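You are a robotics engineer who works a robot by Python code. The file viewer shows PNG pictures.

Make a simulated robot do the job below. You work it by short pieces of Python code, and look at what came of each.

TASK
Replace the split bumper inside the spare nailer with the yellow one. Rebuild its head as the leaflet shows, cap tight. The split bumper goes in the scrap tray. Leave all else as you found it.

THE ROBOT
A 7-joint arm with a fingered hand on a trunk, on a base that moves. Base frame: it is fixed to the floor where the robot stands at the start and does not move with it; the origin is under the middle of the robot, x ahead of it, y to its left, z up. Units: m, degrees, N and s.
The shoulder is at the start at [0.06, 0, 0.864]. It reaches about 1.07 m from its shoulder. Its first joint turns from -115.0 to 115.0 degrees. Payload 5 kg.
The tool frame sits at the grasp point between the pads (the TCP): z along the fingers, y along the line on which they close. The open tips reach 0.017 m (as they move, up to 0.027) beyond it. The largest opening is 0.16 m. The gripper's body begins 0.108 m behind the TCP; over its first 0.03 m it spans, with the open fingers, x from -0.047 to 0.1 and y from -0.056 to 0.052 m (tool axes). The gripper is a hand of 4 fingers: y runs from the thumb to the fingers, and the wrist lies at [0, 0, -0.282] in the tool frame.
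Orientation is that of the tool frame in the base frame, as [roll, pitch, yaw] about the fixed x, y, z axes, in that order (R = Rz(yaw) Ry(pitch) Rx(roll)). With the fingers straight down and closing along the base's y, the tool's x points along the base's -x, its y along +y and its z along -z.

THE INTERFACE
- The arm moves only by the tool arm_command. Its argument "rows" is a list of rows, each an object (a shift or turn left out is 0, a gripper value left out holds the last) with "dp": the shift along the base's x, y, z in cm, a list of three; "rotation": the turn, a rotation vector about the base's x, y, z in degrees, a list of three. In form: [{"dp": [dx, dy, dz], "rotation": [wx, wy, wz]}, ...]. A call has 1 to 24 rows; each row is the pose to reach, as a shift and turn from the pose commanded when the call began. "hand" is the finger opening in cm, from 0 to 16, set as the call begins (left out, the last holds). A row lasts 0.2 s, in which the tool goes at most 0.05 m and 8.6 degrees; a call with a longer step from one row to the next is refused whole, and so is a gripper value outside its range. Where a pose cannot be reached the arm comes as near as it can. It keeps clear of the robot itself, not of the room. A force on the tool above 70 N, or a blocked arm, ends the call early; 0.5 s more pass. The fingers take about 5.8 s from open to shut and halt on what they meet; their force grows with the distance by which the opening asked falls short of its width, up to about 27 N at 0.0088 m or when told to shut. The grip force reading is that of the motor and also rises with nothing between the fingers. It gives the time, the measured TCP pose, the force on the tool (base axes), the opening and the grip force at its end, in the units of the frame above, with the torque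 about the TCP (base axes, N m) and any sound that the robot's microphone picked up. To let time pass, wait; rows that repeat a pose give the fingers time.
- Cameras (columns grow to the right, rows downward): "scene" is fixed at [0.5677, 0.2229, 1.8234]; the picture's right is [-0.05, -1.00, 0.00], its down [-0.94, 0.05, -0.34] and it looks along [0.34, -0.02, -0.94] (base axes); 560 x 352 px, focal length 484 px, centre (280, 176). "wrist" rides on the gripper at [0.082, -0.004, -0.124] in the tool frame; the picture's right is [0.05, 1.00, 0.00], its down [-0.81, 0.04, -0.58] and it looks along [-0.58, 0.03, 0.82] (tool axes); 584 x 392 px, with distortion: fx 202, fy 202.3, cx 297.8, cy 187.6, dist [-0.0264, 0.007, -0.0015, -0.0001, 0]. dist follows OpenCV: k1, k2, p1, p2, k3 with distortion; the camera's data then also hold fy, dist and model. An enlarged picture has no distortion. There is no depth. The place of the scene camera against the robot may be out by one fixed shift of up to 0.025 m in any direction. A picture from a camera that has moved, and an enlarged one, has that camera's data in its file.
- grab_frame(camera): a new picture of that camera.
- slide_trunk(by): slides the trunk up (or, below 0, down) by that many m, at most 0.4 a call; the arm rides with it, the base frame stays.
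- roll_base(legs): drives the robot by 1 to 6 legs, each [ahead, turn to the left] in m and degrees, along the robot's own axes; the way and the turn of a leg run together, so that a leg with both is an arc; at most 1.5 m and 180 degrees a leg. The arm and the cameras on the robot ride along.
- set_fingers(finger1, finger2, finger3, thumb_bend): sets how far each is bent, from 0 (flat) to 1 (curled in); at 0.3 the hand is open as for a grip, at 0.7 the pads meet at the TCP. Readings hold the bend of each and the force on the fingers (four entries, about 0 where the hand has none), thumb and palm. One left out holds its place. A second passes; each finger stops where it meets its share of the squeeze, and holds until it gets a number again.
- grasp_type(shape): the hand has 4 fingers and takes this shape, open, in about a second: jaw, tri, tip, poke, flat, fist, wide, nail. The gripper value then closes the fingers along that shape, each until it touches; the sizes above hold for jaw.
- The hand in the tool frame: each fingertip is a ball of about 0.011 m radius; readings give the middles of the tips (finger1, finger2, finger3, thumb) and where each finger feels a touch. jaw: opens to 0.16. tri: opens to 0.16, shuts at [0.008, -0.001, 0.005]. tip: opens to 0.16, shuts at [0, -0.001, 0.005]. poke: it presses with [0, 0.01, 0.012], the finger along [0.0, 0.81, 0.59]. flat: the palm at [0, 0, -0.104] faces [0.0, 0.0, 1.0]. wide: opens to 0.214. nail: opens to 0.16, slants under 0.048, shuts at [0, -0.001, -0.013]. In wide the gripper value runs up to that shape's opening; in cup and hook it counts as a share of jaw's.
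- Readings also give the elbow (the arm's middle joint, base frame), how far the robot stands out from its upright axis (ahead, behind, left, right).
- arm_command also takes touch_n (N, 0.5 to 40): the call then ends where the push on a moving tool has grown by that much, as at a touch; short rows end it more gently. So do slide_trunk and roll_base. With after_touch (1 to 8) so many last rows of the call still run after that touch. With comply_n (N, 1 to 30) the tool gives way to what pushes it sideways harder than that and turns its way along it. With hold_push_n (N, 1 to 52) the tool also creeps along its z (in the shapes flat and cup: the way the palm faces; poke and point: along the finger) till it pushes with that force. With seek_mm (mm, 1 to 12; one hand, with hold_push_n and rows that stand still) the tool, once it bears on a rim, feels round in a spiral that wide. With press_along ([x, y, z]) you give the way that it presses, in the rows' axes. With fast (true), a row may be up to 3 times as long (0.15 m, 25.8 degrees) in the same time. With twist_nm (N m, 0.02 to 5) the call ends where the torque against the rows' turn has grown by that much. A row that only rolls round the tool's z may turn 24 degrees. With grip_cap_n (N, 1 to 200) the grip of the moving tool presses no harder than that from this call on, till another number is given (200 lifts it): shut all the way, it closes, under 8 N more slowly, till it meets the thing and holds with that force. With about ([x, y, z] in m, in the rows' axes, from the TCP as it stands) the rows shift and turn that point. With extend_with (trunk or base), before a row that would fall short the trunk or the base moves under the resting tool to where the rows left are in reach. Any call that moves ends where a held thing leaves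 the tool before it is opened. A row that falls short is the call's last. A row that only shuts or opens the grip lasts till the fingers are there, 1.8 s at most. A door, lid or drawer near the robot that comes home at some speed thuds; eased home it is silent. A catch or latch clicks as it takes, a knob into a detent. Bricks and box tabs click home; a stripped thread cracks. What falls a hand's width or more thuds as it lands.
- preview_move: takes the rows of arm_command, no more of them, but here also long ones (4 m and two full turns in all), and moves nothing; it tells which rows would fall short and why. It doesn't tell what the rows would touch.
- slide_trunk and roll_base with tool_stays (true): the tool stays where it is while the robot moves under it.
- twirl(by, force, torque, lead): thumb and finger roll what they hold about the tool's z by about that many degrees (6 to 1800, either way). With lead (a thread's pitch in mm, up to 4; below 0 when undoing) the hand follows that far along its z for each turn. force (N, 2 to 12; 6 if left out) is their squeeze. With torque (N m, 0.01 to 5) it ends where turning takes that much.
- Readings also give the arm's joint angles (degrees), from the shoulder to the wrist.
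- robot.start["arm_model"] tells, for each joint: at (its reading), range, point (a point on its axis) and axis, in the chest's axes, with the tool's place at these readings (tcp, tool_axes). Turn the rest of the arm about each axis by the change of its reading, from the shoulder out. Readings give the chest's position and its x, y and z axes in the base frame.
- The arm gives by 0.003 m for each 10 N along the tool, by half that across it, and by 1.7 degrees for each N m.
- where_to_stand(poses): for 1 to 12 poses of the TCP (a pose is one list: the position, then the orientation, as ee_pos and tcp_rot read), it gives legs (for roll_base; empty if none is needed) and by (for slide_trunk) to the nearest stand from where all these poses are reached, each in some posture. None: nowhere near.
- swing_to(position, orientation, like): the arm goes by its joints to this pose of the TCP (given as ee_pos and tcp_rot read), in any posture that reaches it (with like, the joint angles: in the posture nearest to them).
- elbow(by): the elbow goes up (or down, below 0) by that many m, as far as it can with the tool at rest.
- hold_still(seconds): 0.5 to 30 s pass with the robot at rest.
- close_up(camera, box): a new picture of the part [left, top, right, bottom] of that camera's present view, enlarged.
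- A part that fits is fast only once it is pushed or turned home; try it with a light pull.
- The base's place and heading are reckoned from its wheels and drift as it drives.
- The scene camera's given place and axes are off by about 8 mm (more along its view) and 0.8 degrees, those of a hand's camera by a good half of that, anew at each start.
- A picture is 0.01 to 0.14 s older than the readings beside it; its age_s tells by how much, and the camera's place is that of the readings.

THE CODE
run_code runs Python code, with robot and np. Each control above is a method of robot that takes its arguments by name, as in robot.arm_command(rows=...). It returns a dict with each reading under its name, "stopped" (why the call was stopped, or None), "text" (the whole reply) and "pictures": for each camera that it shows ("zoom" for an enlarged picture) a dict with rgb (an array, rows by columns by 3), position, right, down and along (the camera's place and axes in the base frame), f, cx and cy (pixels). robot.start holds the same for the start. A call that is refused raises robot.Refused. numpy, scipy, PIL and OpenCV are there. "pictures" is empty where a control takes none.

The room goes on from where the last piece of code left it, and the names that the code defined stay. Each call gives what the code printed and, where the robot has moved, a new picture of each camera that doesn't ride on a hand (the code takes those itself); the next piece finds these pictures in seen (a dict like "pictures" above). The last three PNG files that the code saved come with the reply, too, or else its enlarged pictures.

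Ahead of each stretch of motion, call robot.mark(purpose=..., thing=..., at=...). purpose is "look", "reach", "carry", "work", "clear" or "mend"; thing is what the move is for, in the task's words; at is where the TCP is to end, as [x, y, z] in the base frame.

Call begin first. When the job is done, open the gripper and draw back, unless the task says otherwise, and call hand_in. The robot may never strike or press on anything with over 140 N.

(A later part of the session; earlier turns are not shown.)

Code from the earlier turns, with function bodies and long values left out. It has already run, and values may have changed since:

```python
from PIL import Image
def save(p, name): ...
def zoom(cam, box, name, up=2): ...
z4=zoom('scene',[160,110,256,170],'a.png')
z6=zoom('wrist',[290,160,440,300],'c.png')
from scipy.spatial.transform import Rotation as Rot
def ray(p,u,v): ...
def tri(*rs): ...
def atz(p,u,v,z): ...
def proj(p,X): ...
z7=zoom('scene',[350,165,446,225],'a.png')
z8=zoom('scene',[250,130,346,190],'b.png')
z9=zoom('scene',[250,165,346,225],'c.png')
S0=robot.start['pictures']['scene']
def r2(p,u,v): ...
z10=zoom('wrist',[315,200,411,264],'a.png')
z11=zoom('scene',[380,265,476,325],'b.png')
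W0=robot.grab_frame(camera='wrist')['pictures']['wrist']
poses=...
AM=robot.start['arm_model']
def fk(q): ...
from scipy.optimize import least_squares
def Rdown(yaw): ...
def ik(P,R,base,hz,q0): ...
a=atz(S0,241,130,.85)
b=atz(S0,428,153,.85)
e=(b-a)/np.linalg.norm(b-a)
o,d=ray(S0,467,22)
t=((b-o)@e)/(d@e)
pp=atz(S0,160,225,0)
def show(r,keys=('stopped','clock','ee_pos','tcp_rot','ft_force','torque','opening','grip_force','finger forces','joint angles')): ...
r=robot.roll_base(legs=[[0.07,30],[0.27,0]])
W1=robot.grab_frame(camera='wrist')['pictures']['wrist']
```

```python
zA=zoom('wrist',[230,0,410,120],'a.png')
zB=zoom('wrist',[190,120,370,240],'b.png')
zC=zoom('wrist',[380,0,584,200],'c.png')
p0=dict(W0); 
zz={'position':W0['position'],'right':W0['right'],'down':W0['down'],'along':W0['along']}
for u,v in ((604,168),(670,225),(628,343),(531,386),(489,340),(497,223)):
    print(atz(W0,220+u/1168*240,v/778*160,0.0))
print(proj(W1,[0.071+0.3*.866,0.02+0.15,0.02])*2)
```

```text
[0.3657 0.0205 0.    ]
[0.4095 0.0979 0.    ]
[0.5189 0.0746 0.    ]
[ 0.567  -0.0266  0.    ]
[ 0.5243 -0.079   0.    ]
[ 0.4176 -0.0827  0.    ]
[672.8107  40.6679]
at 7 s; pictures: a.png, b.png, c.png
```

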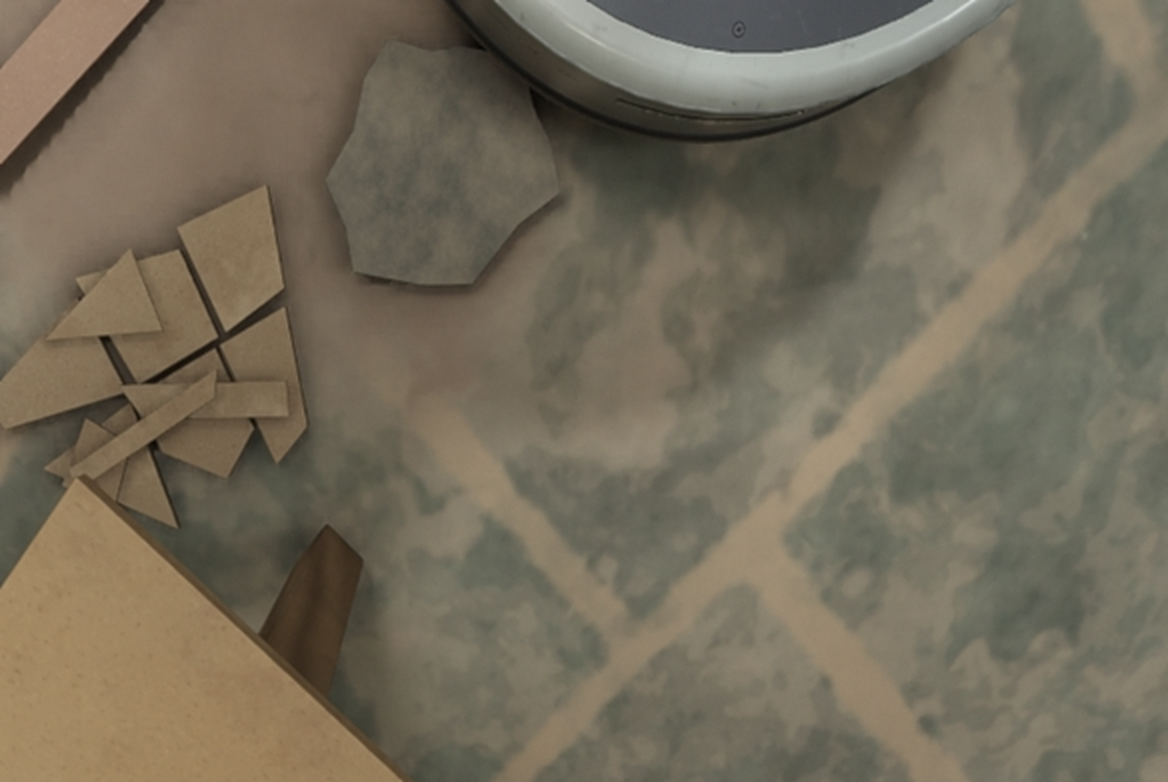

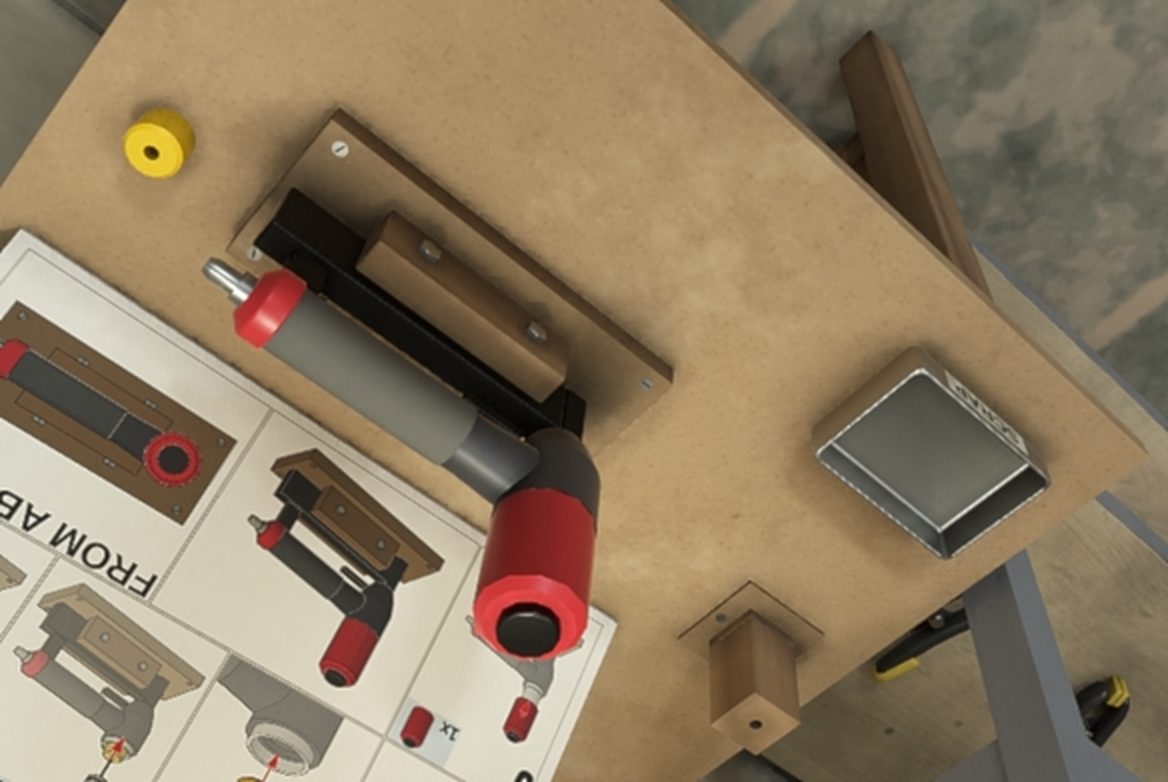

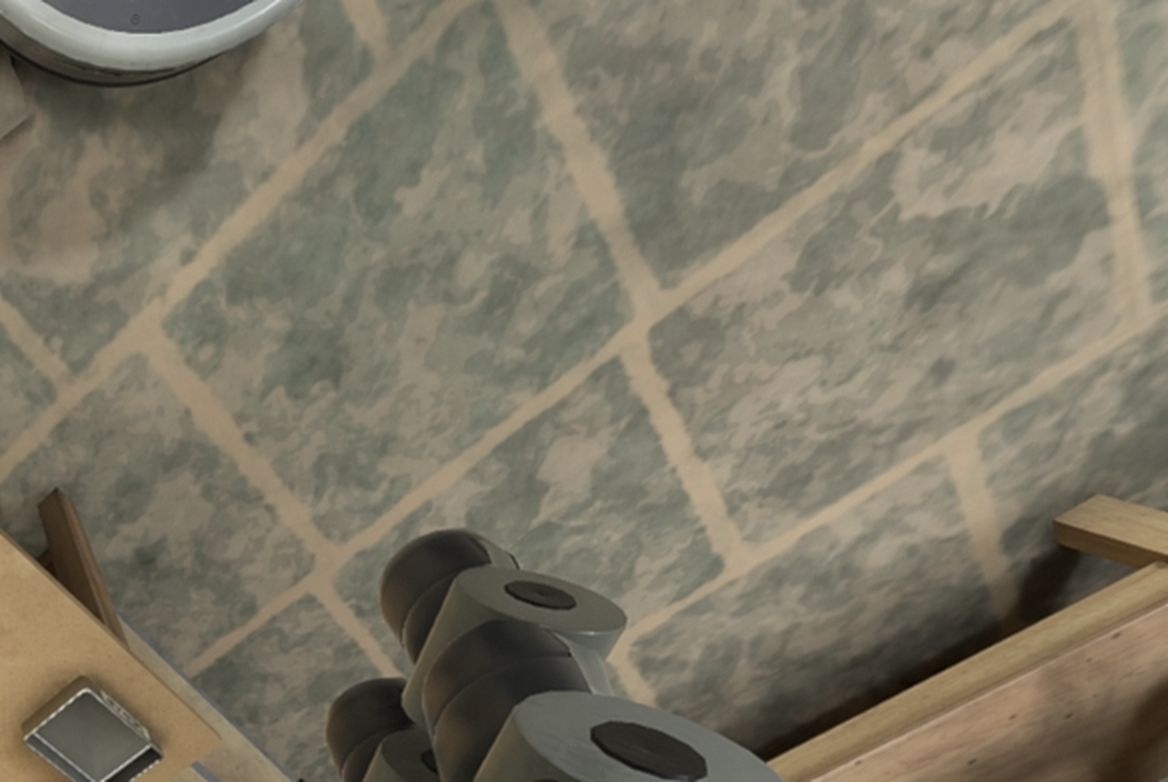

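```python
c=np.array([0.071,0.0205]);Rb=Rot.from_euler('z',30.1,degrees=True).as_matrix()[:2,:2]
for z in (0.02,0.05):
  for u,v in ((445,2),(485,52),(530,90),(620,129),(700,140),(790,128),(878,90)):
    P=atz(zA,u/2,v/2,z)[:2]; l=Rb.T@(P-c); print(z,l,round(np.linalg.norm(l),3))
print('slab',[atz(zA,u/2,v/2,0.01)[:2] for u,v in ((388,40),(470,46),(530,100),(553,140),(558,193),(470,286),(354,272))])
for u,v in ((584,0),(500,0),(430,0),(565,134),(584,100)): print(u,v,atz(W1,u,v,0))
print('cap',tri(r2(z8,553,234),r2(zB,526,636)))
print('stand',tri(r2(z4,441,256),r2(zB,755,724)))
print('yellow',tri(r2(z10,349,473),r2(zB,151,152)))
print('screw',tri(r2(z10,695,330),r2(zB,340,149)))
print('screw2',tri(r2(z10,563,537),r2(zB,253,253)))
print(robot.where_to_stand(poses=poses)['text'])
```

```text
0.02 [ 0.2252 -0.2119] 0.309
0.02 [ 0.2539 -0.1773] 0.31
0.02 [ 0.2759 -0.1381] 0.308
0.02 [ 0.2972 -0.0595] 0.303
0.02 [0.3011 0.0095] 0.301
0.02 [0.2897 0.0845] 0.302
0.02 [0.2619 0.1531] 0.303
0.05 [ 0.2294 -0.2118] 0.312
0.05 [ 0.2575 -0.178 ] 0.313
0.05 [ 0.279  -0.1395] 0.312
0.05 [ 0.2999 -0.0626] 0.306
0.05 [0.3037 0.0049] 0.304
0.05 [0.2925 0.0783] 0.303
0.05 [0.2654 0.1455] 0.303
slab [array([ 0.416 , -0.0777]), array([ 0.3822, -0.0185]), array([0.383, 0.043]), array([0.3936, 0.0746]), array([0.4202, 0.0992]), array([0.5168, 0.0711]), array([ 0.5649, -0.0222])]
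584 0 [-0.4527  1.2306  0.    ]
500 0 [-0.2177  0.8537 -0.    ]
430 0 [-0.0128  0.5379  0.    ]
565 134 [-0.1023  2.0354  0.    ]
584 100 [-0.2694  1.8568  0.    ]
cap (array([0.878 , 0.1825, 1.0798]), [0.0075, 0.0075])
stand (array([0.9817, 0.3671, 0.9536]), [0.0058, 0.0058])
yellow (array([ 0.9112, -0.037 ,  0.8212]), [0.0013, 0.0013])
screw (array([0.8612, 0.0425, 0.8146]), [0.0013, 0.0013])
screw2 (array([0.9406, 0.0275, 0.8155]), [0.0014, 0.0014])
legs: [[0.0, 26.6], [0.5031, 0.0], [0.0, -26.6]]
by: 0.1
at 7 s; pictures: scene
```

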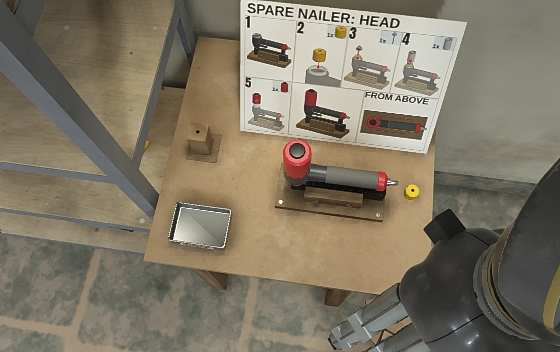

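```python
robot.mark(purpose='mend',thing='way round the slab on the floor',at=[0.44,0.30,1.317])
r=robot.roll_base(legs=[[-0.08,30]]); show(r,('stopped','robot x, y, heading'))
if not r['stopped']:
    robot.mark(purpose='reach',thing='cap of the spare nailer',at=[0.89,0.30,1.317])
    r=robot.roll_base(legs=[[0,30],[0.11,0],[0.571,-85]])
print(r['text'])
W2=robot.grab_frame(camera='wrist')['pictures']['wrist']
Image.fromarray(W2['rgb']).resize((1168,784),Image.LANCZOS).save('a.png')
```

```text
{'stopped': None, 'robot x, y, heading': [0.0148, -0.0374, 60.7]}
clock: 15.8
ee_pos: [0.8741, 0.3108, 1.3176]
tcp_rot: [180.0, 0.0, -174.6]
ft_force: [-0.1, 0.0, -0.4]
torque: [0.02, -0.04, -0.01]
opening: 0.1602
grip_force: 0.1
shape: jaw
bend: [0.3, 0.3, 0.3, 0.3]
finger forces: [0.0, 0.1, 0.0, 0.1, 0.0, 0.0]
fingertips: [[0.0302, 0.0892, 0.0068], [0.0, 0.0896, 0.0053], [-0.0297, 0.0897, 0.0066], [-0.0003, -0.0916, 0.0051]]
joint angles: [22.9, 14.1, -2.2, 56.3, -54.4, 141.4, -169.8]
elbow: [0.5358, 0.4285, 1.4295]
trunk travel left (down, up): [-0.673, 0.317]
robot x, y, heading: [0.3516, 0.4635, 5.3]
stands out: [0.563, 0.302, 0.345, 0.345]
chest position: [0.3526, 0.4658, 1.0639]
chest axes: [[0.9957, 0.0929, 0.0], [-0.0929, 0.9957, 0.0], [0.0, 0.0, 1.0]]
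stops so far: 1
cut short: leg 3
at 16 s; pictures: scene, a.png
```

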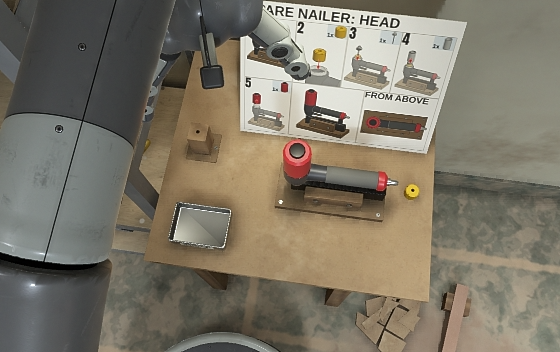

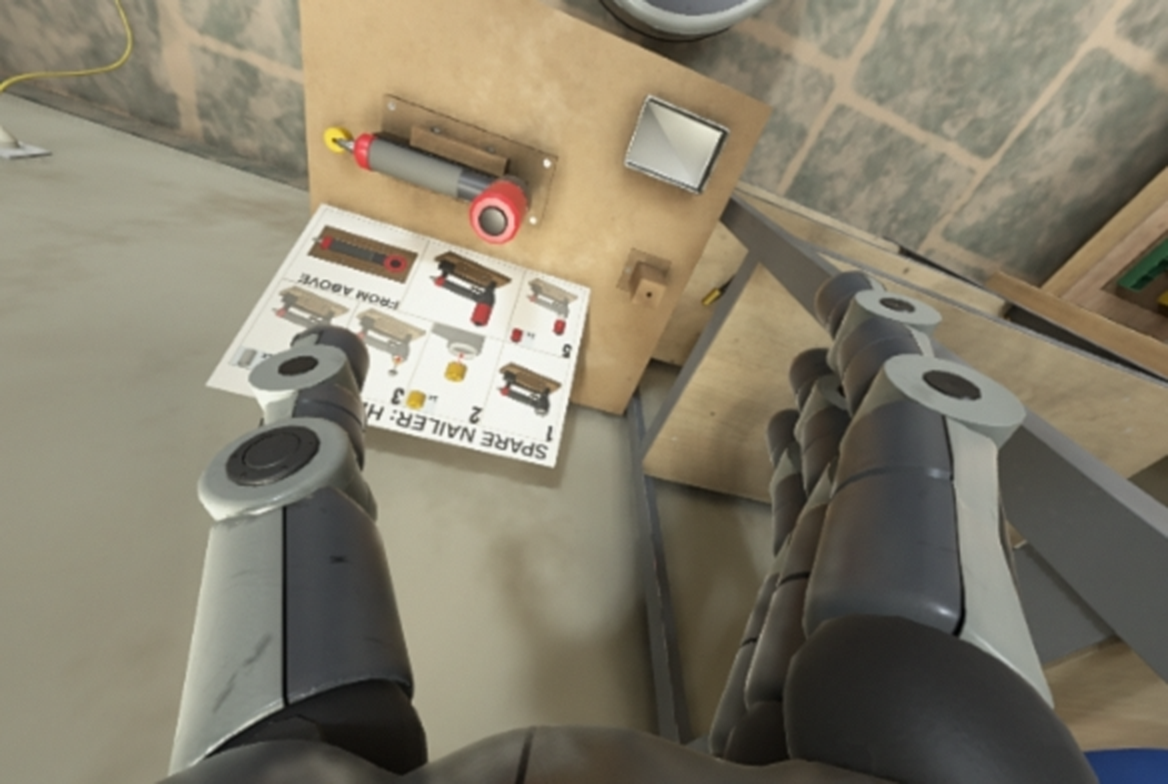

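```python
last=r
def wz(box,name,up=2):
    p=zoom('wrist',box,name,up); return p
zD=wz([155,40,251,104],'a.png'); zE=wz([210,62,306,126],'b.png'); zF=wz([280,105,376,169],'c.png')
for P in poses[:7]:
    q,e=ik(np.array(P[:3])+[0.04,0.02,-0.05],Rdown(P[5]),(0.352,0.4645,5.3),1.064,np.array([22,30,0,60,-54,130,0.]));print(P[:3],q.round(0),round(e,2))
```

```text
[0.9, 0.175, 1.0] [ 33.  30.  -0.  87. -20.  74.  42.] 0.0
[0.9, 0.175, 1.13] [ 33.  25.  -0.  75. -29.  95.  34.] 0.0
[0.995, 0.366, 0.95] [ 13.  38.   0.  82. -19.  70.  63.] 0.0
[0.995, 0.366, 1.08] [ 13.  32.   0.  72. -27.  90.  56.] 0.0
[0.82, 0.373, 0.875] [ 15.  24.   0. 120. -11.  42.  69.] 0.0
[0.863, -0.06, 0.865] [ 51.  56.   0.  62. -20.  73.  24.] 0.0
[0.76, 0.15, 0.9] [ 43.  25.  -0. 113. -13.  49.  40.] 0.0
at 16 s; pictures: a.png, b.png, c.png
```

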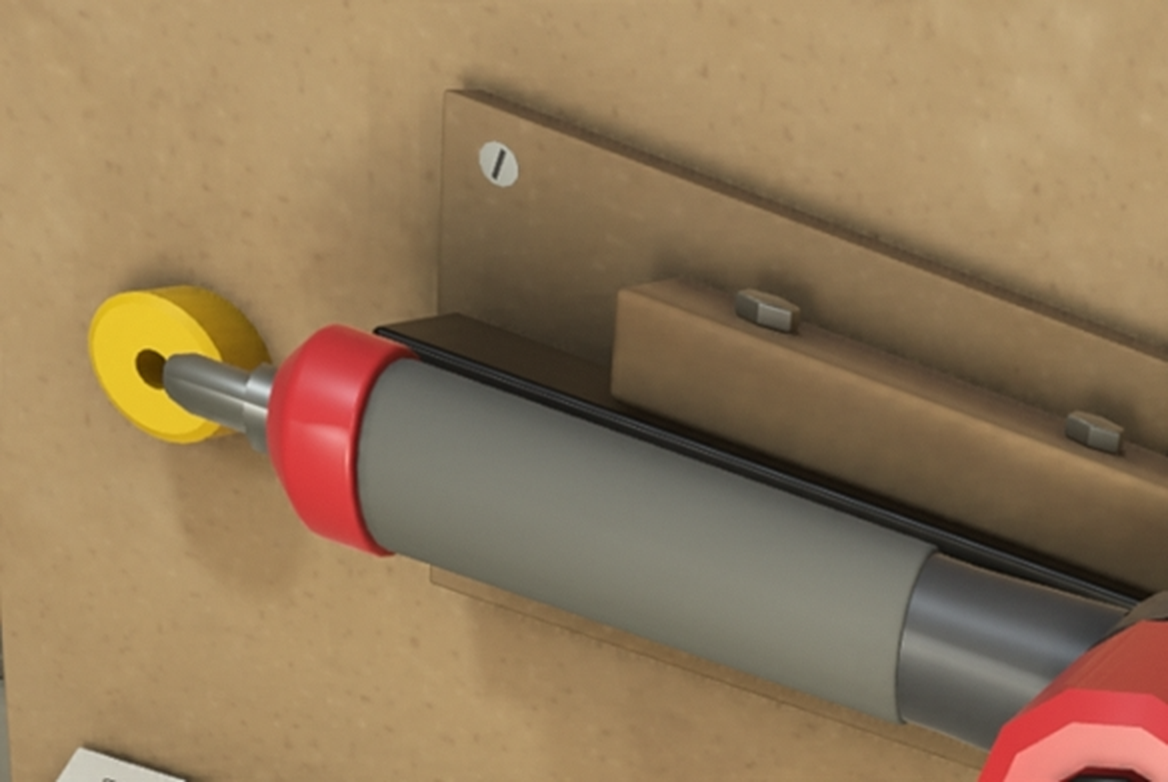

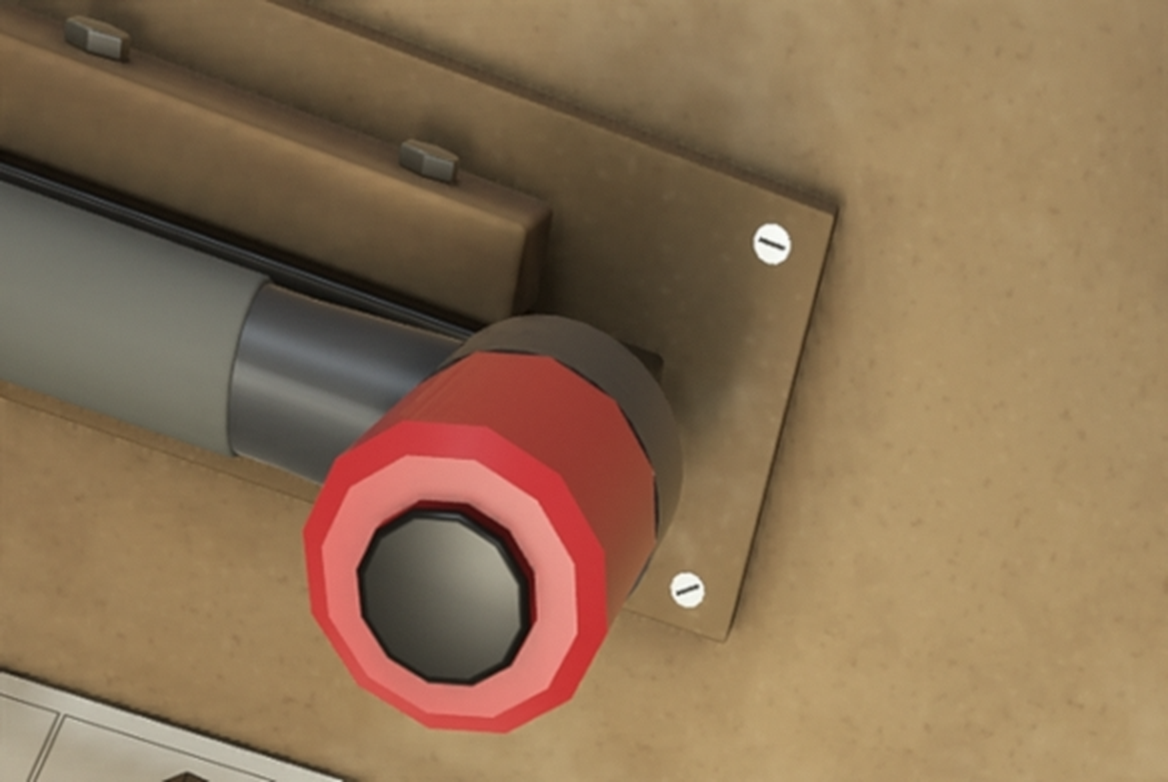

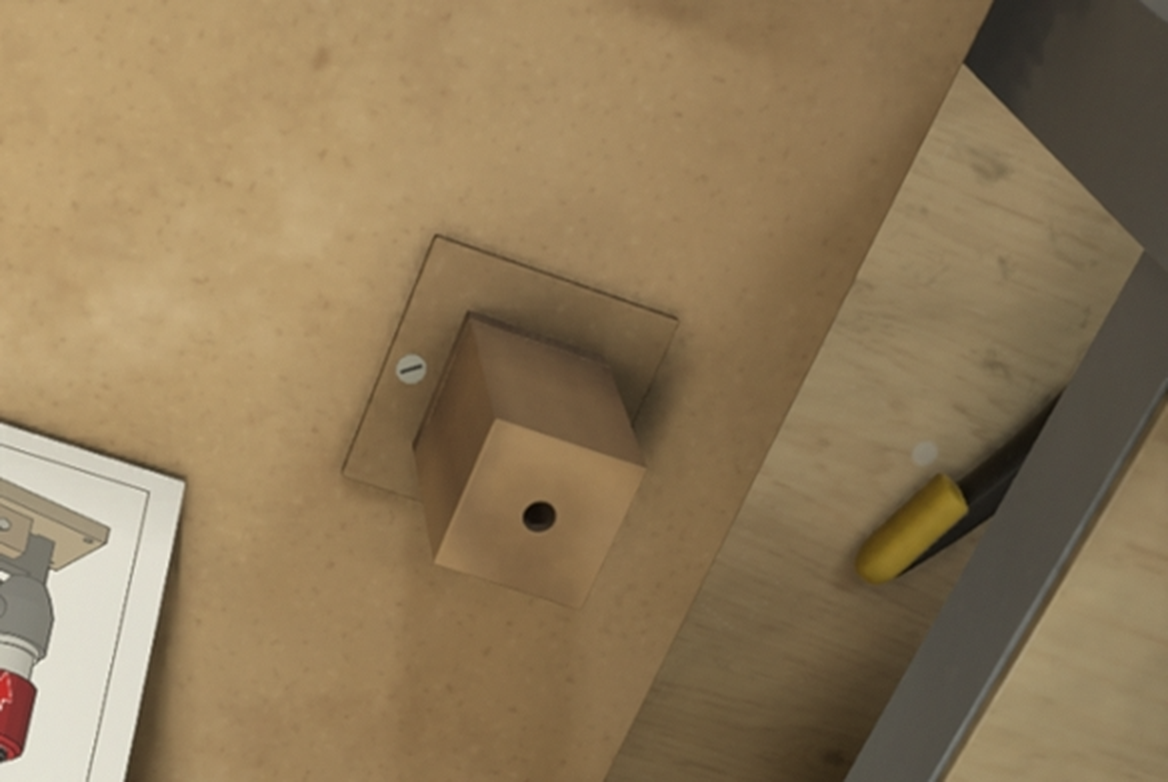

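```python
OBS=[]  # (view, pic, name, u, v) in 2x pixels
def add(view,p,**k):
    for n,(u,v) in k.items(): OBS.append((view,{a:b for a,b in p.items() if a!='rgb'},n,u/2,v/2))
add('S',z7,yel=(733,296),sFR=(327,585),cFR=(388,647))
add('S',z9,sFL=(358,432),cFL=(288,478))
add('S',z8,cap=(553,234),cBL=(367,383))
add('S',z4,hole=(441,256),sSt=(653,444),stFR=(657,617),stFL=(302,570),stBR=(723,290),tFR=(527,369),tFL=(314,344),tBR=(569,173))
add('S',z11,tabFR=(571,430))
add('W0',z10,yel=(349,473),sFR=(695,330),sBR=(563,537),cFR=(667,293))
add('W0',z6,tabFR=(526,60))
add('W1',zB,yel=(151,152),sFR=(340,149),sBR=(253,253),sFL=(647,384),cap=(526,636),hole=(755,724),sSt=(721,618))
add('W1',zA,tabFR=(78,478))
add('W2',zD,yel=(152,369),sFR=(498,164),cFR=(445,92))
add('W2',zE,sFL=(772,244),sBL=(687,590),cap=(443,598),cFL=(834,213),cBL=(725,641))
add('W2',zF,hole=(539,516),sSt=(411,369),stFR=(436,237),stFL=(678,320),stBR=(343,473),tFR=(496,420),tFL=(645,467),tBR=(435,562))
LEVEL=[['sFR','sFL','sBR','sBL','cFR','cFL','cBL'],['sSt','stFR','stFL','stBR'],['hole','tFR','tFL','tBR']]
CAL={'mount':np.zeros(6),'S':np.zeros(6)}
def camM(p): return np.array([p['right'],p['down'],p['along']]).T
def corr(p,c):
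    M=camM(p); q=dict(p); q['position']=np.array(p['position'])+M@c[:3]
    M2=M@Rot.from_rotvec(c[3:]).as_matrix(); q['right'],q['down'],q['along']=M2.T; return q
def drift(p,d):
    R=Rot.from_euler('z',d[2]).as_matrix(); c=np.array([0.2,0.25,0]); q=dict(p)
    q['position']=R@(p['position']-c)+c+[d[0],d[1],0]
    for k in ('right','down','along'): q[k]=R@p[k]
    return q
PTS={}
def bundle(verbose=True):
    cnt={}
    for o in OBS: cnt.setdefault(o[2],[]).append(o)
    names=list(cnt)
    X0=[PTS[n] if n in PTS else (tri(*[ray(o[1],o[3],o[4]) for o in cnt[n]])[0] if len(cnt[n])>1 else atz(cnt[n][0][1],cnt[n][0][3],cnt[n][0][4],0.82)) for n in names]
    views=sorted({o[0] for o in OBS if o[0]!='S'})
    nv=len(views)
    def cam(view,p,x):
        if view=='S': return drift(corr(p,x[6:12]),x[12:15])
        i=18+6*views.index(view)
        q=corr(p,x[:6]+x[i:i+6])
        if view=='W0': q=drift(q,x[12:15])
        if view=='W1': q=drift(q,x[12:15]+x[15:18])
        return q
    sig=np.r_[[.004]*3,[.006]*3,[.015]*3,[.012]*3,.015,.015,.02,.003,.003,.008,np.tile([.0003]*3+[.0006]*3,nv)]
    n0=len(sig)
    def f(x):
        X=x[n0:].reshape(-1,3); res=[]; cache={}
        for view,p,n,u,v in OBS:
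            k=(view,p['f'],p['cx'],p['cy'])
            if k not in cache: cache[k]=cam(view,p,x)
            res+=list((proj(cache[k],X[names.index(n)])-[u,v])/0.7)
        for g in LEVEL:
            zs=np.array([X[names.index(n)][2] for n in g if n in names]); res+=list((zs-zs.mean())/0.0004)
        return np.r_[res,x[:n0]/sig]
    s=least_squares(f,np.r_[np.zeros(n0),np.ravel(X0)],x_scale=0.01)
    x=s.x; C=np.linalg.inv(s.jac.T@s.jac); sd=np.sqrt(np.diag(C))
    CAL.update(mount=x[:6],S=x[6:12],drift=x[12:15])
    for i,n in enumerate(names):
        PTS[n]=x[n0+3*i:n0+3*i+3]
        if verbose: print(n,PTS[n],sd[n0+3*i:n0+3*i+3])
    print(CAL,'sd',sd[:6]); rr=s.fun[:2*len(OBS)].reshape(-1,2)*0.7
    print('rms',rr.std(),[(o[0],o[2],e.round(1)) for o,e in zip(OBS,rr) if np.abs(e).max()>1.3])
def CW(p): return corr(p,CAL['mount'])
def CS(p): return drift(corr(p,CAL['S']),CAL['drift'])
bundle()
```

```text
yel [ 0.8906 -0.0386  0.8234] [0.0049 0.006  0.0059]
sFR [0.8413 0.0406 0.8172] [0.0046 0.0055 0.006 ]
cFR [0.8295 0.0309 0.8167] [0.0046 0.0055 0.006 ]
sFL [0.8804 0.2453 0.8169] [0.0044 0.0044 0.006 ]
cFL [0.8722 0.2586 0.8169] [0.0044 0.0043 0.006 ]
cap [0.9153 0.2102 1.0113] [0.0043 0.0043 0.0054]
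cBL [0.9708 0.2398 0.817 ] [0.0048 0.0046 0.006 ]
hole [1.0279 0.4158 0.8747] [0.0048 0.0041 0.0066]
sSt [1.0215 0.3875 0.8005] [0.0048 0.0043 0.0069]
stFR [0.9851 0.3868 0.8004] [0.0047 0.0042 0.0069]
stFL [0.9982 0.4557 0.8005] [0.0047 0.0041 0.0069]
stBR [1.0539 0.3739 0.8005] [0.005  0.0044 0.0069]
tFR [1.0045 0.3998 0.8746] [0.0046 0.0041 0.0066]
tFL [1.0114 0.4388 0.8746] [0.0047 0.0041 0.0066]
tBR [1.0437 0.3925 0.8746] [0.0049 0.0042 0.0066]
tabFR [ 0.6603 -0.0445  0.8003] [0.0046 0.0059 0.0062]
sBR [0.9206 0.0254 0.817 ] [0.0051 0.0057 0.006 ]
sBL [0.9597 0.2298 0.817 ] [0.0047 0.0046 0.006 ]
{'mount': array([-0.0005,  0.0005, -0.0009,  0.0065,  0.0018,  0.0054]), 'S': array([-0.0174, -0.0062,  0.0173,  0.0072, -0.0234, -0.0065]), 'drift': array([-0.012 ,  0.002 , -0.0033])} sd [0.0036 0.0036 0.0038 0.0032 0.0046 0.0042]
rms 0.29385938824876584 []
at 16 s; pictures: none, as the robot has not moved
```

```python
def Rof(r): return Rot.from_euler('xyz',r['tcp_rot'],degrees=True).as_matrix()
CMD={'p':np.array(last['ee_pos']),'R':Rof(last)}
def send(rows,**kw):
    global last
    r=robot.arm_command(rows=rows,**kw); last=r
    if r['stopped'] or 'hold_push_n' in kw or 'comply_n' in kw or 'commanded pose is now' in r['text']:
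        CMD['p']=np.array(r['ee_pos']);CMD['R']=Rof(r)
    else:
        CMD['p']=CMD['p']+np.array(rows[-1].get('dp',[0,0,0]))/100
        CMD['R']=Rot.from_rotvec(rows[-1].get('rotation',[0,0,0]),degrees=True).as_matrix()@CMD['R']
    return r
def mkrows(way,turn=0,step=0.03,dturn=8.4,n=None,ease=True):
    pts=np.array([CMD['p']]+[np.array(w,float) for w in way])
    seg=np.linalg.norm(np.diff(pts,axis=0),axis=1); s=np.r_[0,np.cumsum(seg)]
    k=1.0
    if n is None: n=max(int(np.ceil(s[-1]/step)),int(np.ceil(abs(turn)/dturn)),1)+(1 if ease else 0)
    w=np.ones(n)
    if ease and n>2: w[0]=w[-1]=0.5
    t=np.cumsum(w)/w.sum(); rows=[]
    for a in t:
        P=np.array([np.interp(a*s[-1],s,pts[:,i]) for i in range(3)])
        rows.append({'dp':[float(x) for x in (P-pts[0])*100],'rotation':[0,0,float(turn*a)]})
    return rows
def tail(r):
    L=r['text'].split('\n'); i=[k for k,l in enumerate(L) if l.startswith('chest axes')][0]; print(L[i+1:])
def wpic(name='a.png'):
    p=robot.grab_frame(camera='wrist')['pictures']['wrist']
    Image.fromarray(p['rgb']).resize((1168,784),Image.LANCZOS).save(name); return p
def wzat(X,name,w=96,cam='wrist'):
    p=robot.grab_frame(camera=cam)['pictures'][cam]
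    u,v=proj(CW(p) if cam=='wrist' else CS(p),X); H,W=p['rgb'].shape[:2]; h=w*H/W
    u=min(max(u,w/2),W-w/2); v=min(max(v,h/2),H-h/2)
    return zoom(cam,[int(round(u-w/2)),int(round(v-h/2)),int(round(u+w/2)),int(round(v+h/2))],name)
robot.mark(purpose='reach',thing='cap of the spare nailer',at=[0.915,0.210,0.982])
rows=mkrows([[0.905,0.24,1.17]],turn=-170)
print(len(rows),robot.preview_move(rows=rows)['text'])
r=send(rows,hand=10); show(r); tail(r)
W3=wpic('a.png'); zG=wzat(PTS['cap']-[0,0,0.03],'b.png',110); zH=wzat(PTS['yel']+[0,0.03,0],'c.png')
```

```text
22 every row is in reach
fingertips at the last pose, as now bent (base frame): [[0.959, 0.162, 1.164], [0.93, 0.154, 1.164], [0.901, 0.146, 1.164], [0.882, 0.329, 1.165]]
{'stopped': None, 'clock': 20.6, 'ee_pos': [0.9064, 0.2402, 1.168], 'tcp_rot': [180.0, 0.2, 15.2], 'ft_force': [-0.4, 0.7, 0.1], 'torque': [0.03, 0.0, 0.02], 'opening': 0.0994, 'grip_force': 0.0, 'finger forces': [0.0, 0.0, 0.1, 0.0, 0.1, 0.0], 'joint angles': [12.6, 18.2, -24.1, 74.6, -27.3, 107.9, 9.8]}
['stops so far: 1']
at 21 s; pictures: scene, a.png, b.png, c.png
```

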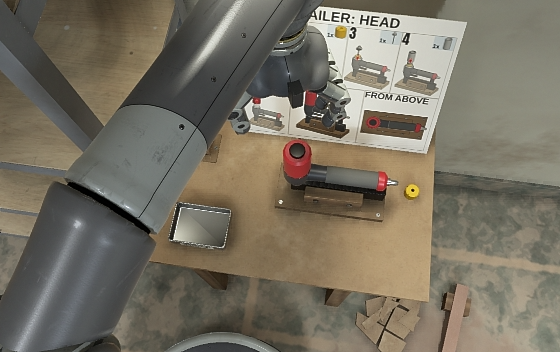

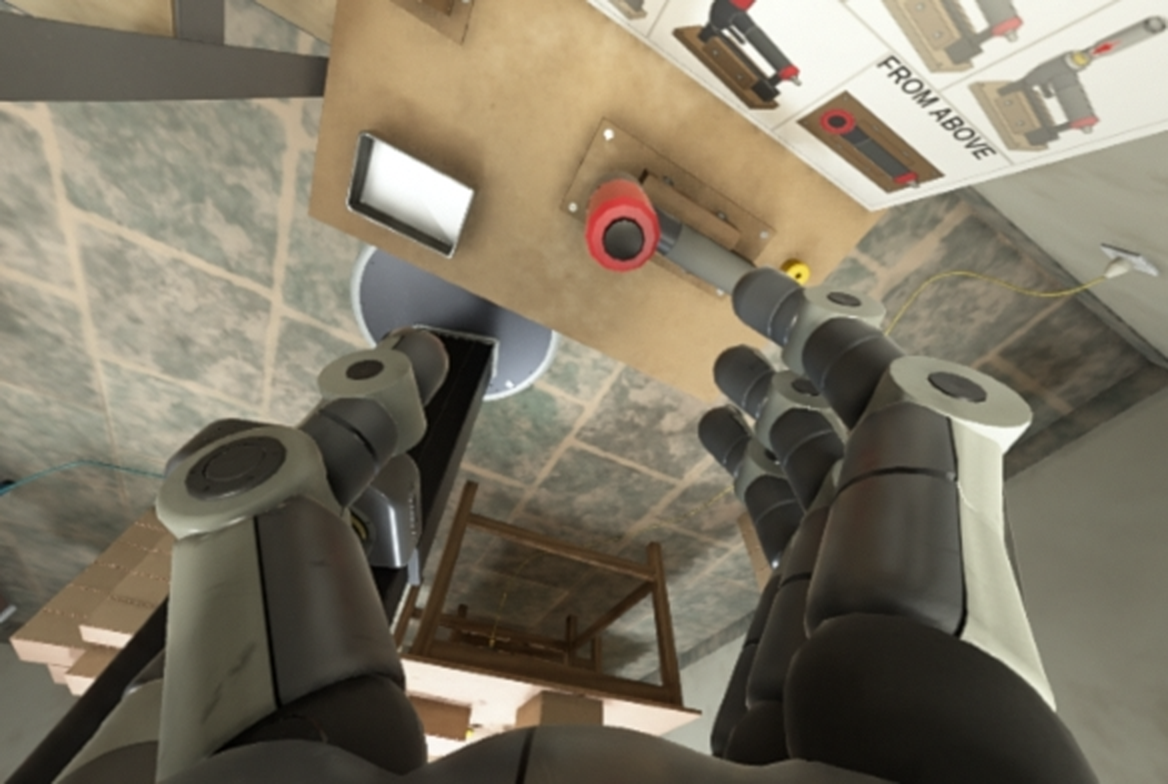

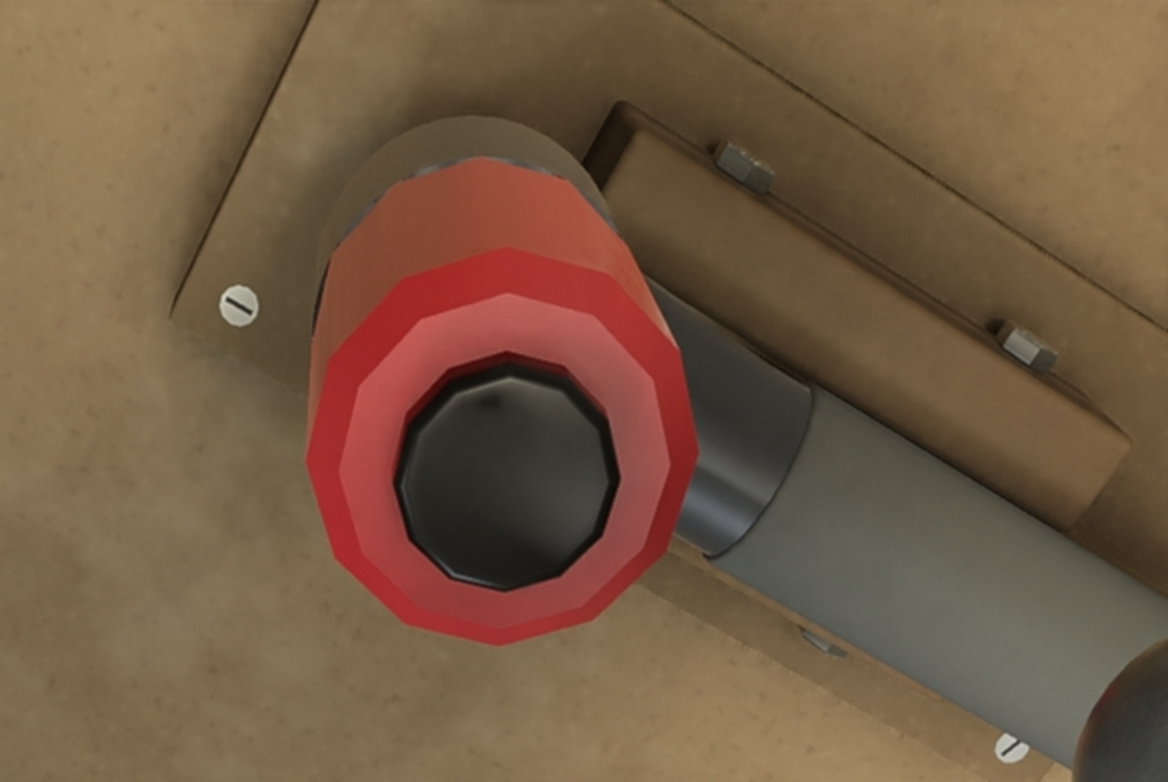

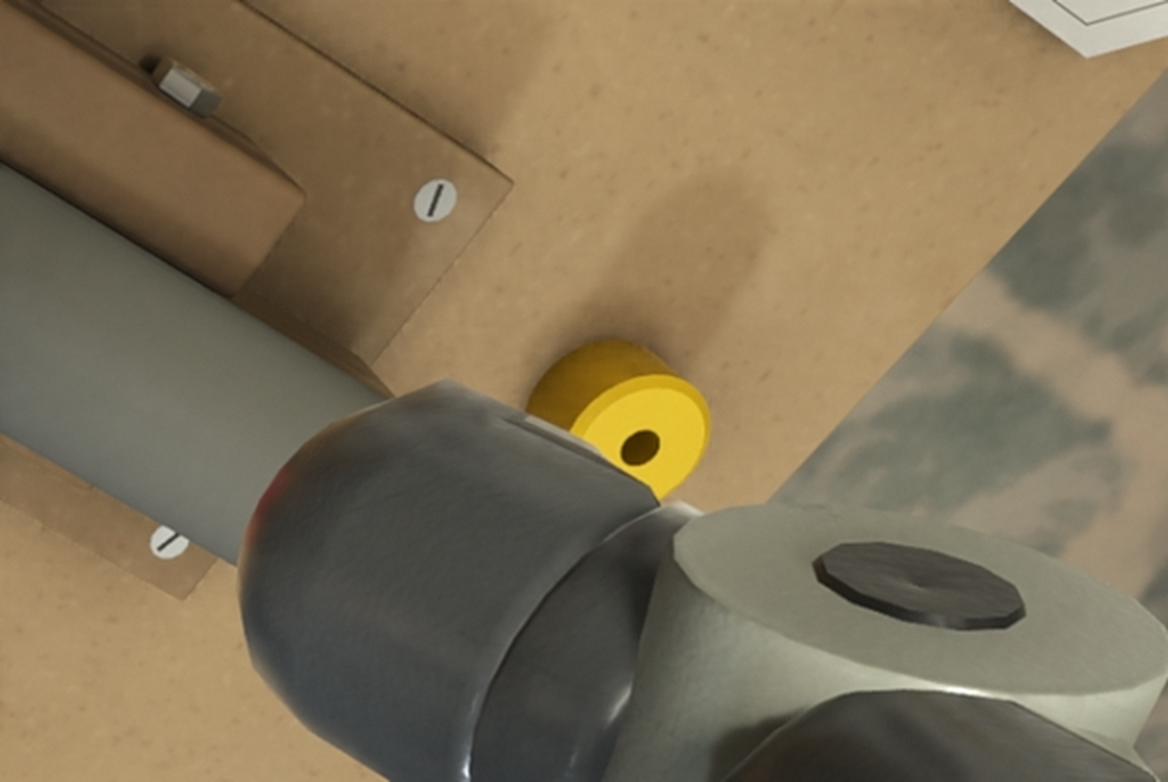

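```python
add('W3',zG,cap=(507,481),sFL=(239,305))
add('W3',zH,yel=(640,447),sBR=(435,201),sFR=(169,541))
zI=wzat(PTS['sSt'],'a.png'); zJ=wzat(PTS['sBL'],'b.png'); zK=zoom('wrist',[470,0,584,76],'c.png')
print(last['ee_pos'],last['tcp_rot'],W3['position'],Rof(last).T@(W3['position']-last['ee_pos']), Rof(last).T@camM(W3))
print(Rof(robot.start).T@(W0['position']-robot.start['ee_pos']), Rof(robot.start).T@camM(W0))
```

```text
[0.9064, 0.2402, 1.168] [180.0, 0.2, 15.2] [0.982  0.2662 1.2936] [ 0.0793 -0.0053 -0.1259] [[ 0.0523 -0.816  -0.5759]
 [ 0.9986  0.043   0.0298]
 [ 0.0004 -0.5766  0.817 ]]
[ 0.0827 -0.0031 -0.1244] [[ 0.0502 -0.8154 -0.5767]
 [ 0.9987  0.0414  0.0283]
 [ 0.0008 -0.5774  0.8164]]
at 21 s; pictures: a.png, b.png, c.png
```

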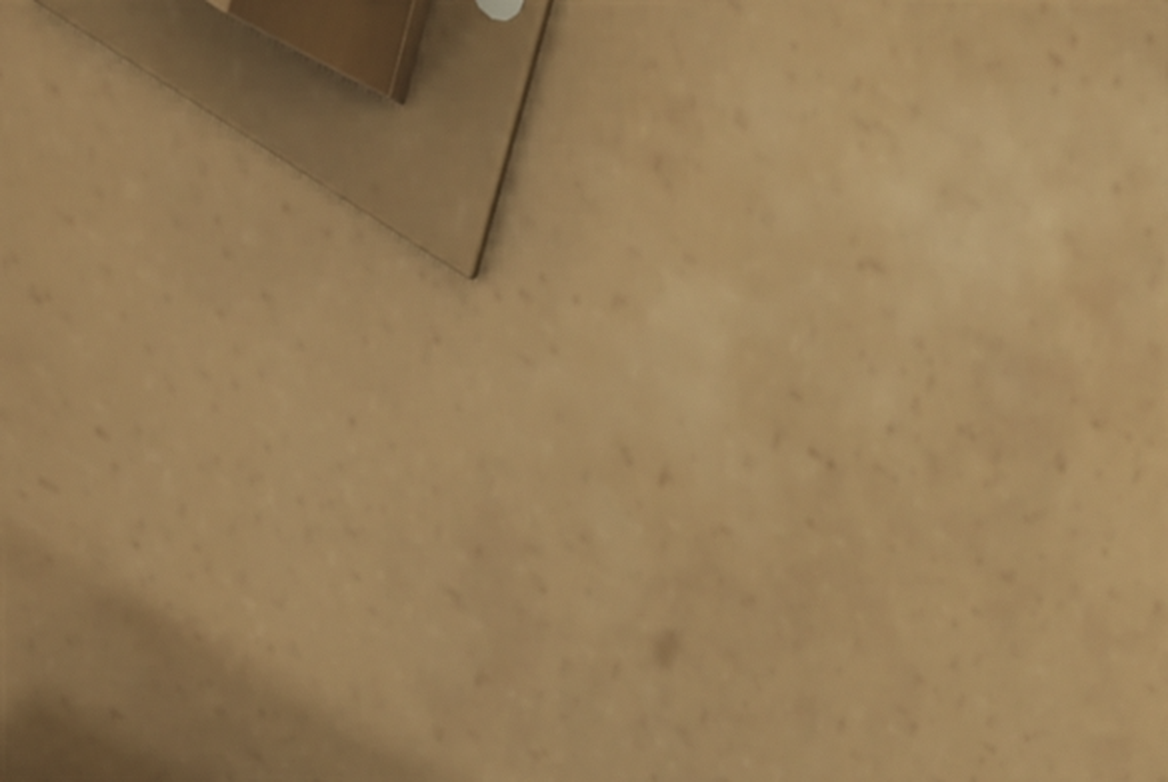

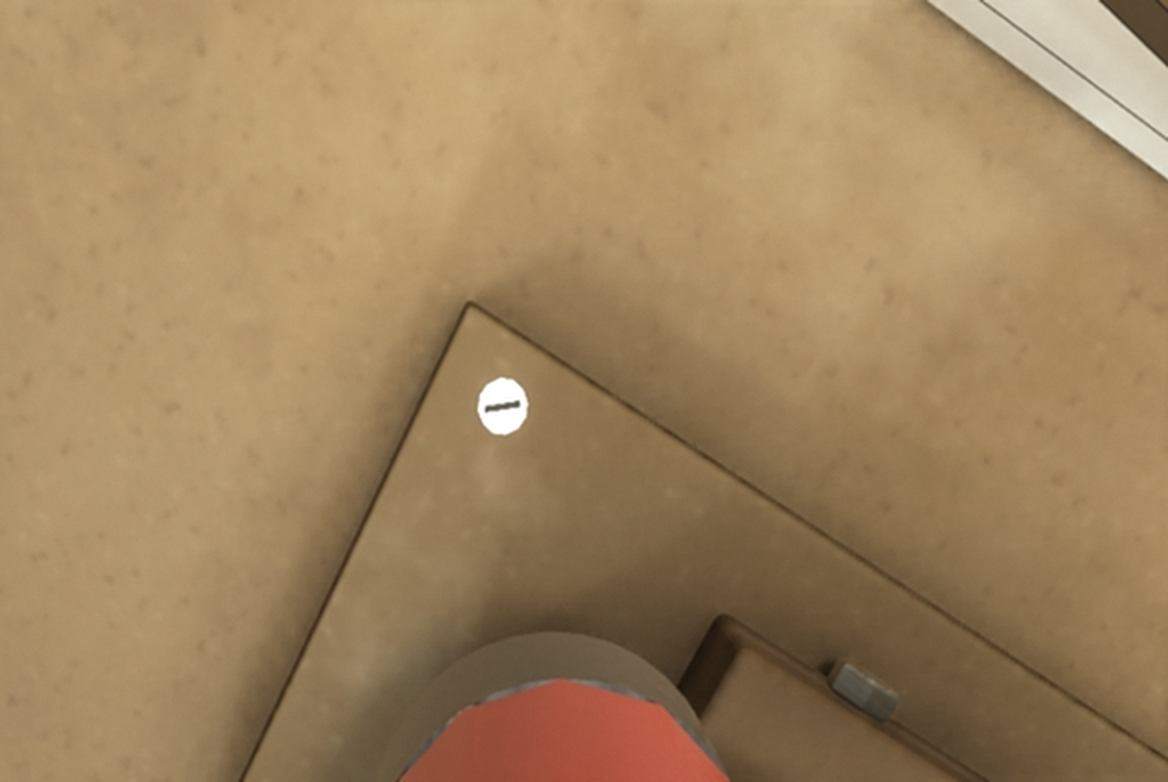

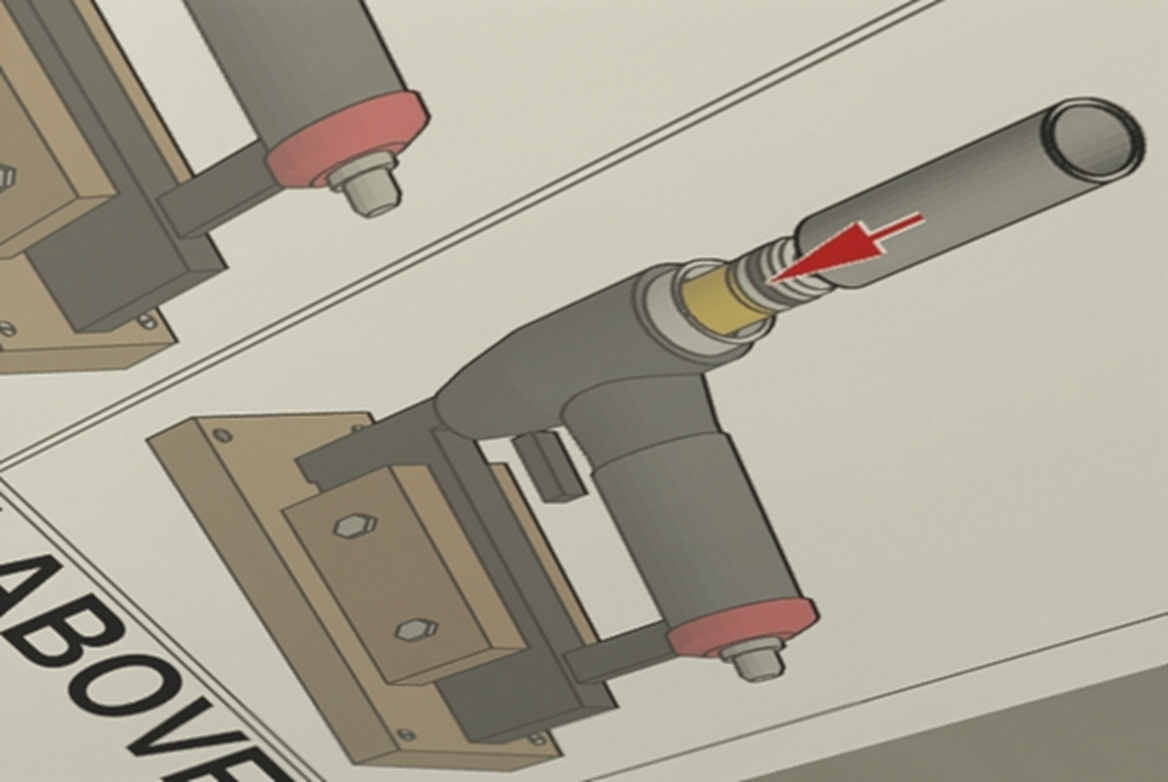

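```python
add('W3',zI,stFR=(473,276)); add('W3',zJ,sBL=(503,406),cBL=(470,304))
bundle()
def tcp_cam(p):
    Mt=np.array([[0.0502,-0.8154,-0.5767],[0.9987,0.0414,0.0283],[0.0008,-0.5774,0.8164]])
    R=camM(p)@Mt.T; return p['position']-R@np.array([0.082,-0.004,-0.124]),Rot.from_matrix(R).as_euler('xyz',degrees=True)
def tcp_fk(r):
    x,R,_=fk(r['joint angles']); A=np.array(r['chest axes']).T
    return A@x+r['chest position'], Rot.from_matrix(A@R).as_euler('xyz',degrees=True)
print(tcp_cam(W2),tcp_cam(W3),tcp_fk(last),CMD['p'],last['chest position'],last['chest axes'])
def axis_h(p,u,v,c,r):
    o,d=ray(p,u/2,v/2); a=d[:2]@d[:2];b=2*(o[:2]-c[:2])@d[:2];cc=(o[:2]-c[:2])@(o[:2]-c[:2])-r*r
    D=b*b-4*a*cc
    if D<0: return None
    return [round(float(o[2]+d[2]*t),4) for t in ((-b-np.sqrt(D))/2/a,(-b+np.sqrt(D))/2/a)]
def axis_r(p,u,v,c):
    o,d=ray(p,u/2,v/2); e=d[:2]/np.linalg.norm(d[:2]); w=o[:2]-c[:2]; return round(float(e[0]*w[1]-e[1]*w[0]),4)
c=PTS['cap']
print(axis_r(CW(zG),306,460,c),axis_r(CW(zG),698,452,c),axis_r(CS(z8),383,250,c),axis_r(CS(z8),722,285,c))
print(axis_h(CS(z8),528,568,c,0.028),axis_h(CS(z8),530,423,c,0.028),axis_h(CW(zG),483,157,c,0.028),axis_h(CW(zG),508,247,c,0.028))
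```

```text
yel [ 0.889  -0.0285  0.8316] [0.0014 0.0012 0.0044]
sFR [0.8401 0.0497 0.8258] [0.0011 0.0009 0.0044]
cFR [0.8287 0.0401 0.8251] [0.0011 0.001  0.0044]
sFL [0.8787 0.2518 0.8257] [0.0004 0.0004 0.0044]
cFL [0.8707 0.265  0.8255] [0.0004 0.0004 0.0044]
cap [0.9124 0.217  1.0184] [0.0004 0.0004 0.0042]
cBL [0.9686 0.2464 0.8252] [0.0005 0.0005 0.0044]
hole [1.0236 0.42   0.8844] [0.0013 0.001  0.0048]
sSt [1.0179 0.3922 0.8103] [0.0009 0.0009 0.0046]
stFR [0.982  0.3916 0.8102] [0.0008 0.0008 0.0045]
stFL [0.9949 0.4596 0.8103] [0.0011 0.001  0.0046]
stBR [1.0499 0.3789 0.8103] [0.001  0.001  0.0046]
tFR [1.0005 0.4042 0.8843] [0.0012 0.0009 0.0048]
tFL [1.0074 0.4426 0.8843] [0.0013 0.001  0.0048]
tBR [1.0392 0.3969 0.8844] [0.0013 0.001  0.0048]
tabFR [ 0.6616 -0.0344  0.8085] [0.0017 0.0017 0.0046]
sBR [0.9182 0.0346 0.8257] [0.0012 0.001  0.0044]
sBL [0.957  0.2366 0.8256] [0.0005 0.0005 0.0044]
{'mount': array([ 0.0047, -0.0008, -0.0022,  0.0032,  0.003 ,  0.0052]), 'S': array([-0.0158,  0.0016,  0.0195,  0.01  , -0.0247, -0.0065]), 'drift': array([-0.0059,  0.0086, -0.0032])} sd [0.0007 0.0023 0.0032 0.0013 0.0027 0.0037]
rms 0.3346619479170592 []
(array([0.8748, 0.3113, 1.3172]), array([-179.9855,    0.0398, -174.6103])) (array([0.9037, 0.2406, 1.1698]), array([179.9823,   0.1417,  15.3221])) (array([0.9053, 0.2401, 1.1687]), array([-179.9705,    0.226 ,   15.2337])) [0.905 0.24  1.17 ] [0.3527, 0.4658, 1.0639] [[0.9957, 0.0928, -0.0002], [-0.0928, 0.9957, 0.0], [0.0002, 0.0, 1.0]]
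-0.0262 0.023 0.0259 -0.0263
[0.9477, 0.7973] [1.0108, 0.8716] [0.956, 0.6487] [1.0174, 0.7649]
at 21 s; pictures: none, as the robot has not moved
```

```python
V=[atz(CW(zG),u/2,v/2,1.009) for u,v in ((508,247),(608,274),(681,351),(698,452),(499,646),(404,623),(306,460),(331,357),(404,280))]
ang=[np.degrees(np.arctan2(*(P-c)[[1,0]])) for P in V]; print(np.round(ang,1),np.round(np.mod(ang,30),1),[round(np.linalg.norm((P-c)[:2]),4) for P in V])
a0=np.degrees(np.angle(np.mean(np.exp(1j*np.radians(ang)*12))))/12; print(a0)
cands=[a0+15+30*k for k in range(-8,0)]; yaw=min([y for y in cands if y>-126]); print(yaw)
rows=mkrows([[0.9124,0.217,1.05]],turn=yaw-15.3)
print(len(rows),robot.preview_move(rows=rows)['text'])
r=send(rows,hand=8); show(r); tail(r)
W4=wpic('a.png'); zG=wzat(PTS['cap'],'b.png',130); zH=wzat(PTS['hole'],'c.png')
print(tcp_cam(W4),tcp_fk(last),CMD['p'])
```

```text
[  18.9  -10.3  -40.6  -70.1 -160.9  168.3  108.3   78.3   49. ] [18.9 19.7 19.4 19.9 19.1 18.3 18.3 18.3 19. ] [np.float64(0.0263), np.float64(0.0262), np.float64(0.0264), np.float64(0.026), np.float64(0.0259), np.float64(0.026), np.float64(0.0262), np.float64(0.0263), np.float64(0.0261)]
-11.012577786405537
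-116.01257778640553
17 every row is in reach
fingertips at the last pose, as now bent (base frame): [[0.846, 0.217, 1.044], [0.859, 0.244, 1.044], [0.873, 0.271, 1.044], [0.97, 0.19, 1.045]]
{'stopped': None, 'clock': 24.4, 'ee_pos': [0.913, 0.2174, 1.0495], 'tcp_rot': [179.9, 0.0, -116.3], 'ft_force': [0.7, -0.5, 0.0], 'torque': [-0.02, 0.0, 0.04], 'opening': 0.0792, 'grip_force': 0.0, 'finger forces': [0.0, 0.0, 0.0, 0.0, 0.0, 0.0], 'joint angles': [-3.0, 27.7, -48.9, 86.5, -5.5, 90.1, 137.1]}
['stops so far: 1']
(array([0.9125, 0.2174, 1.0507]), array([ 179.8692,   -0.0316, -116.241 ])) (array([0.9131, 0.2176, 1.0496]), array([ 179.837 ,   -0.0633, -116.3619])) [0.9124 0.217  1.05  ]
at 24 s; pictures: scene, a.png, b.png, c.png
```

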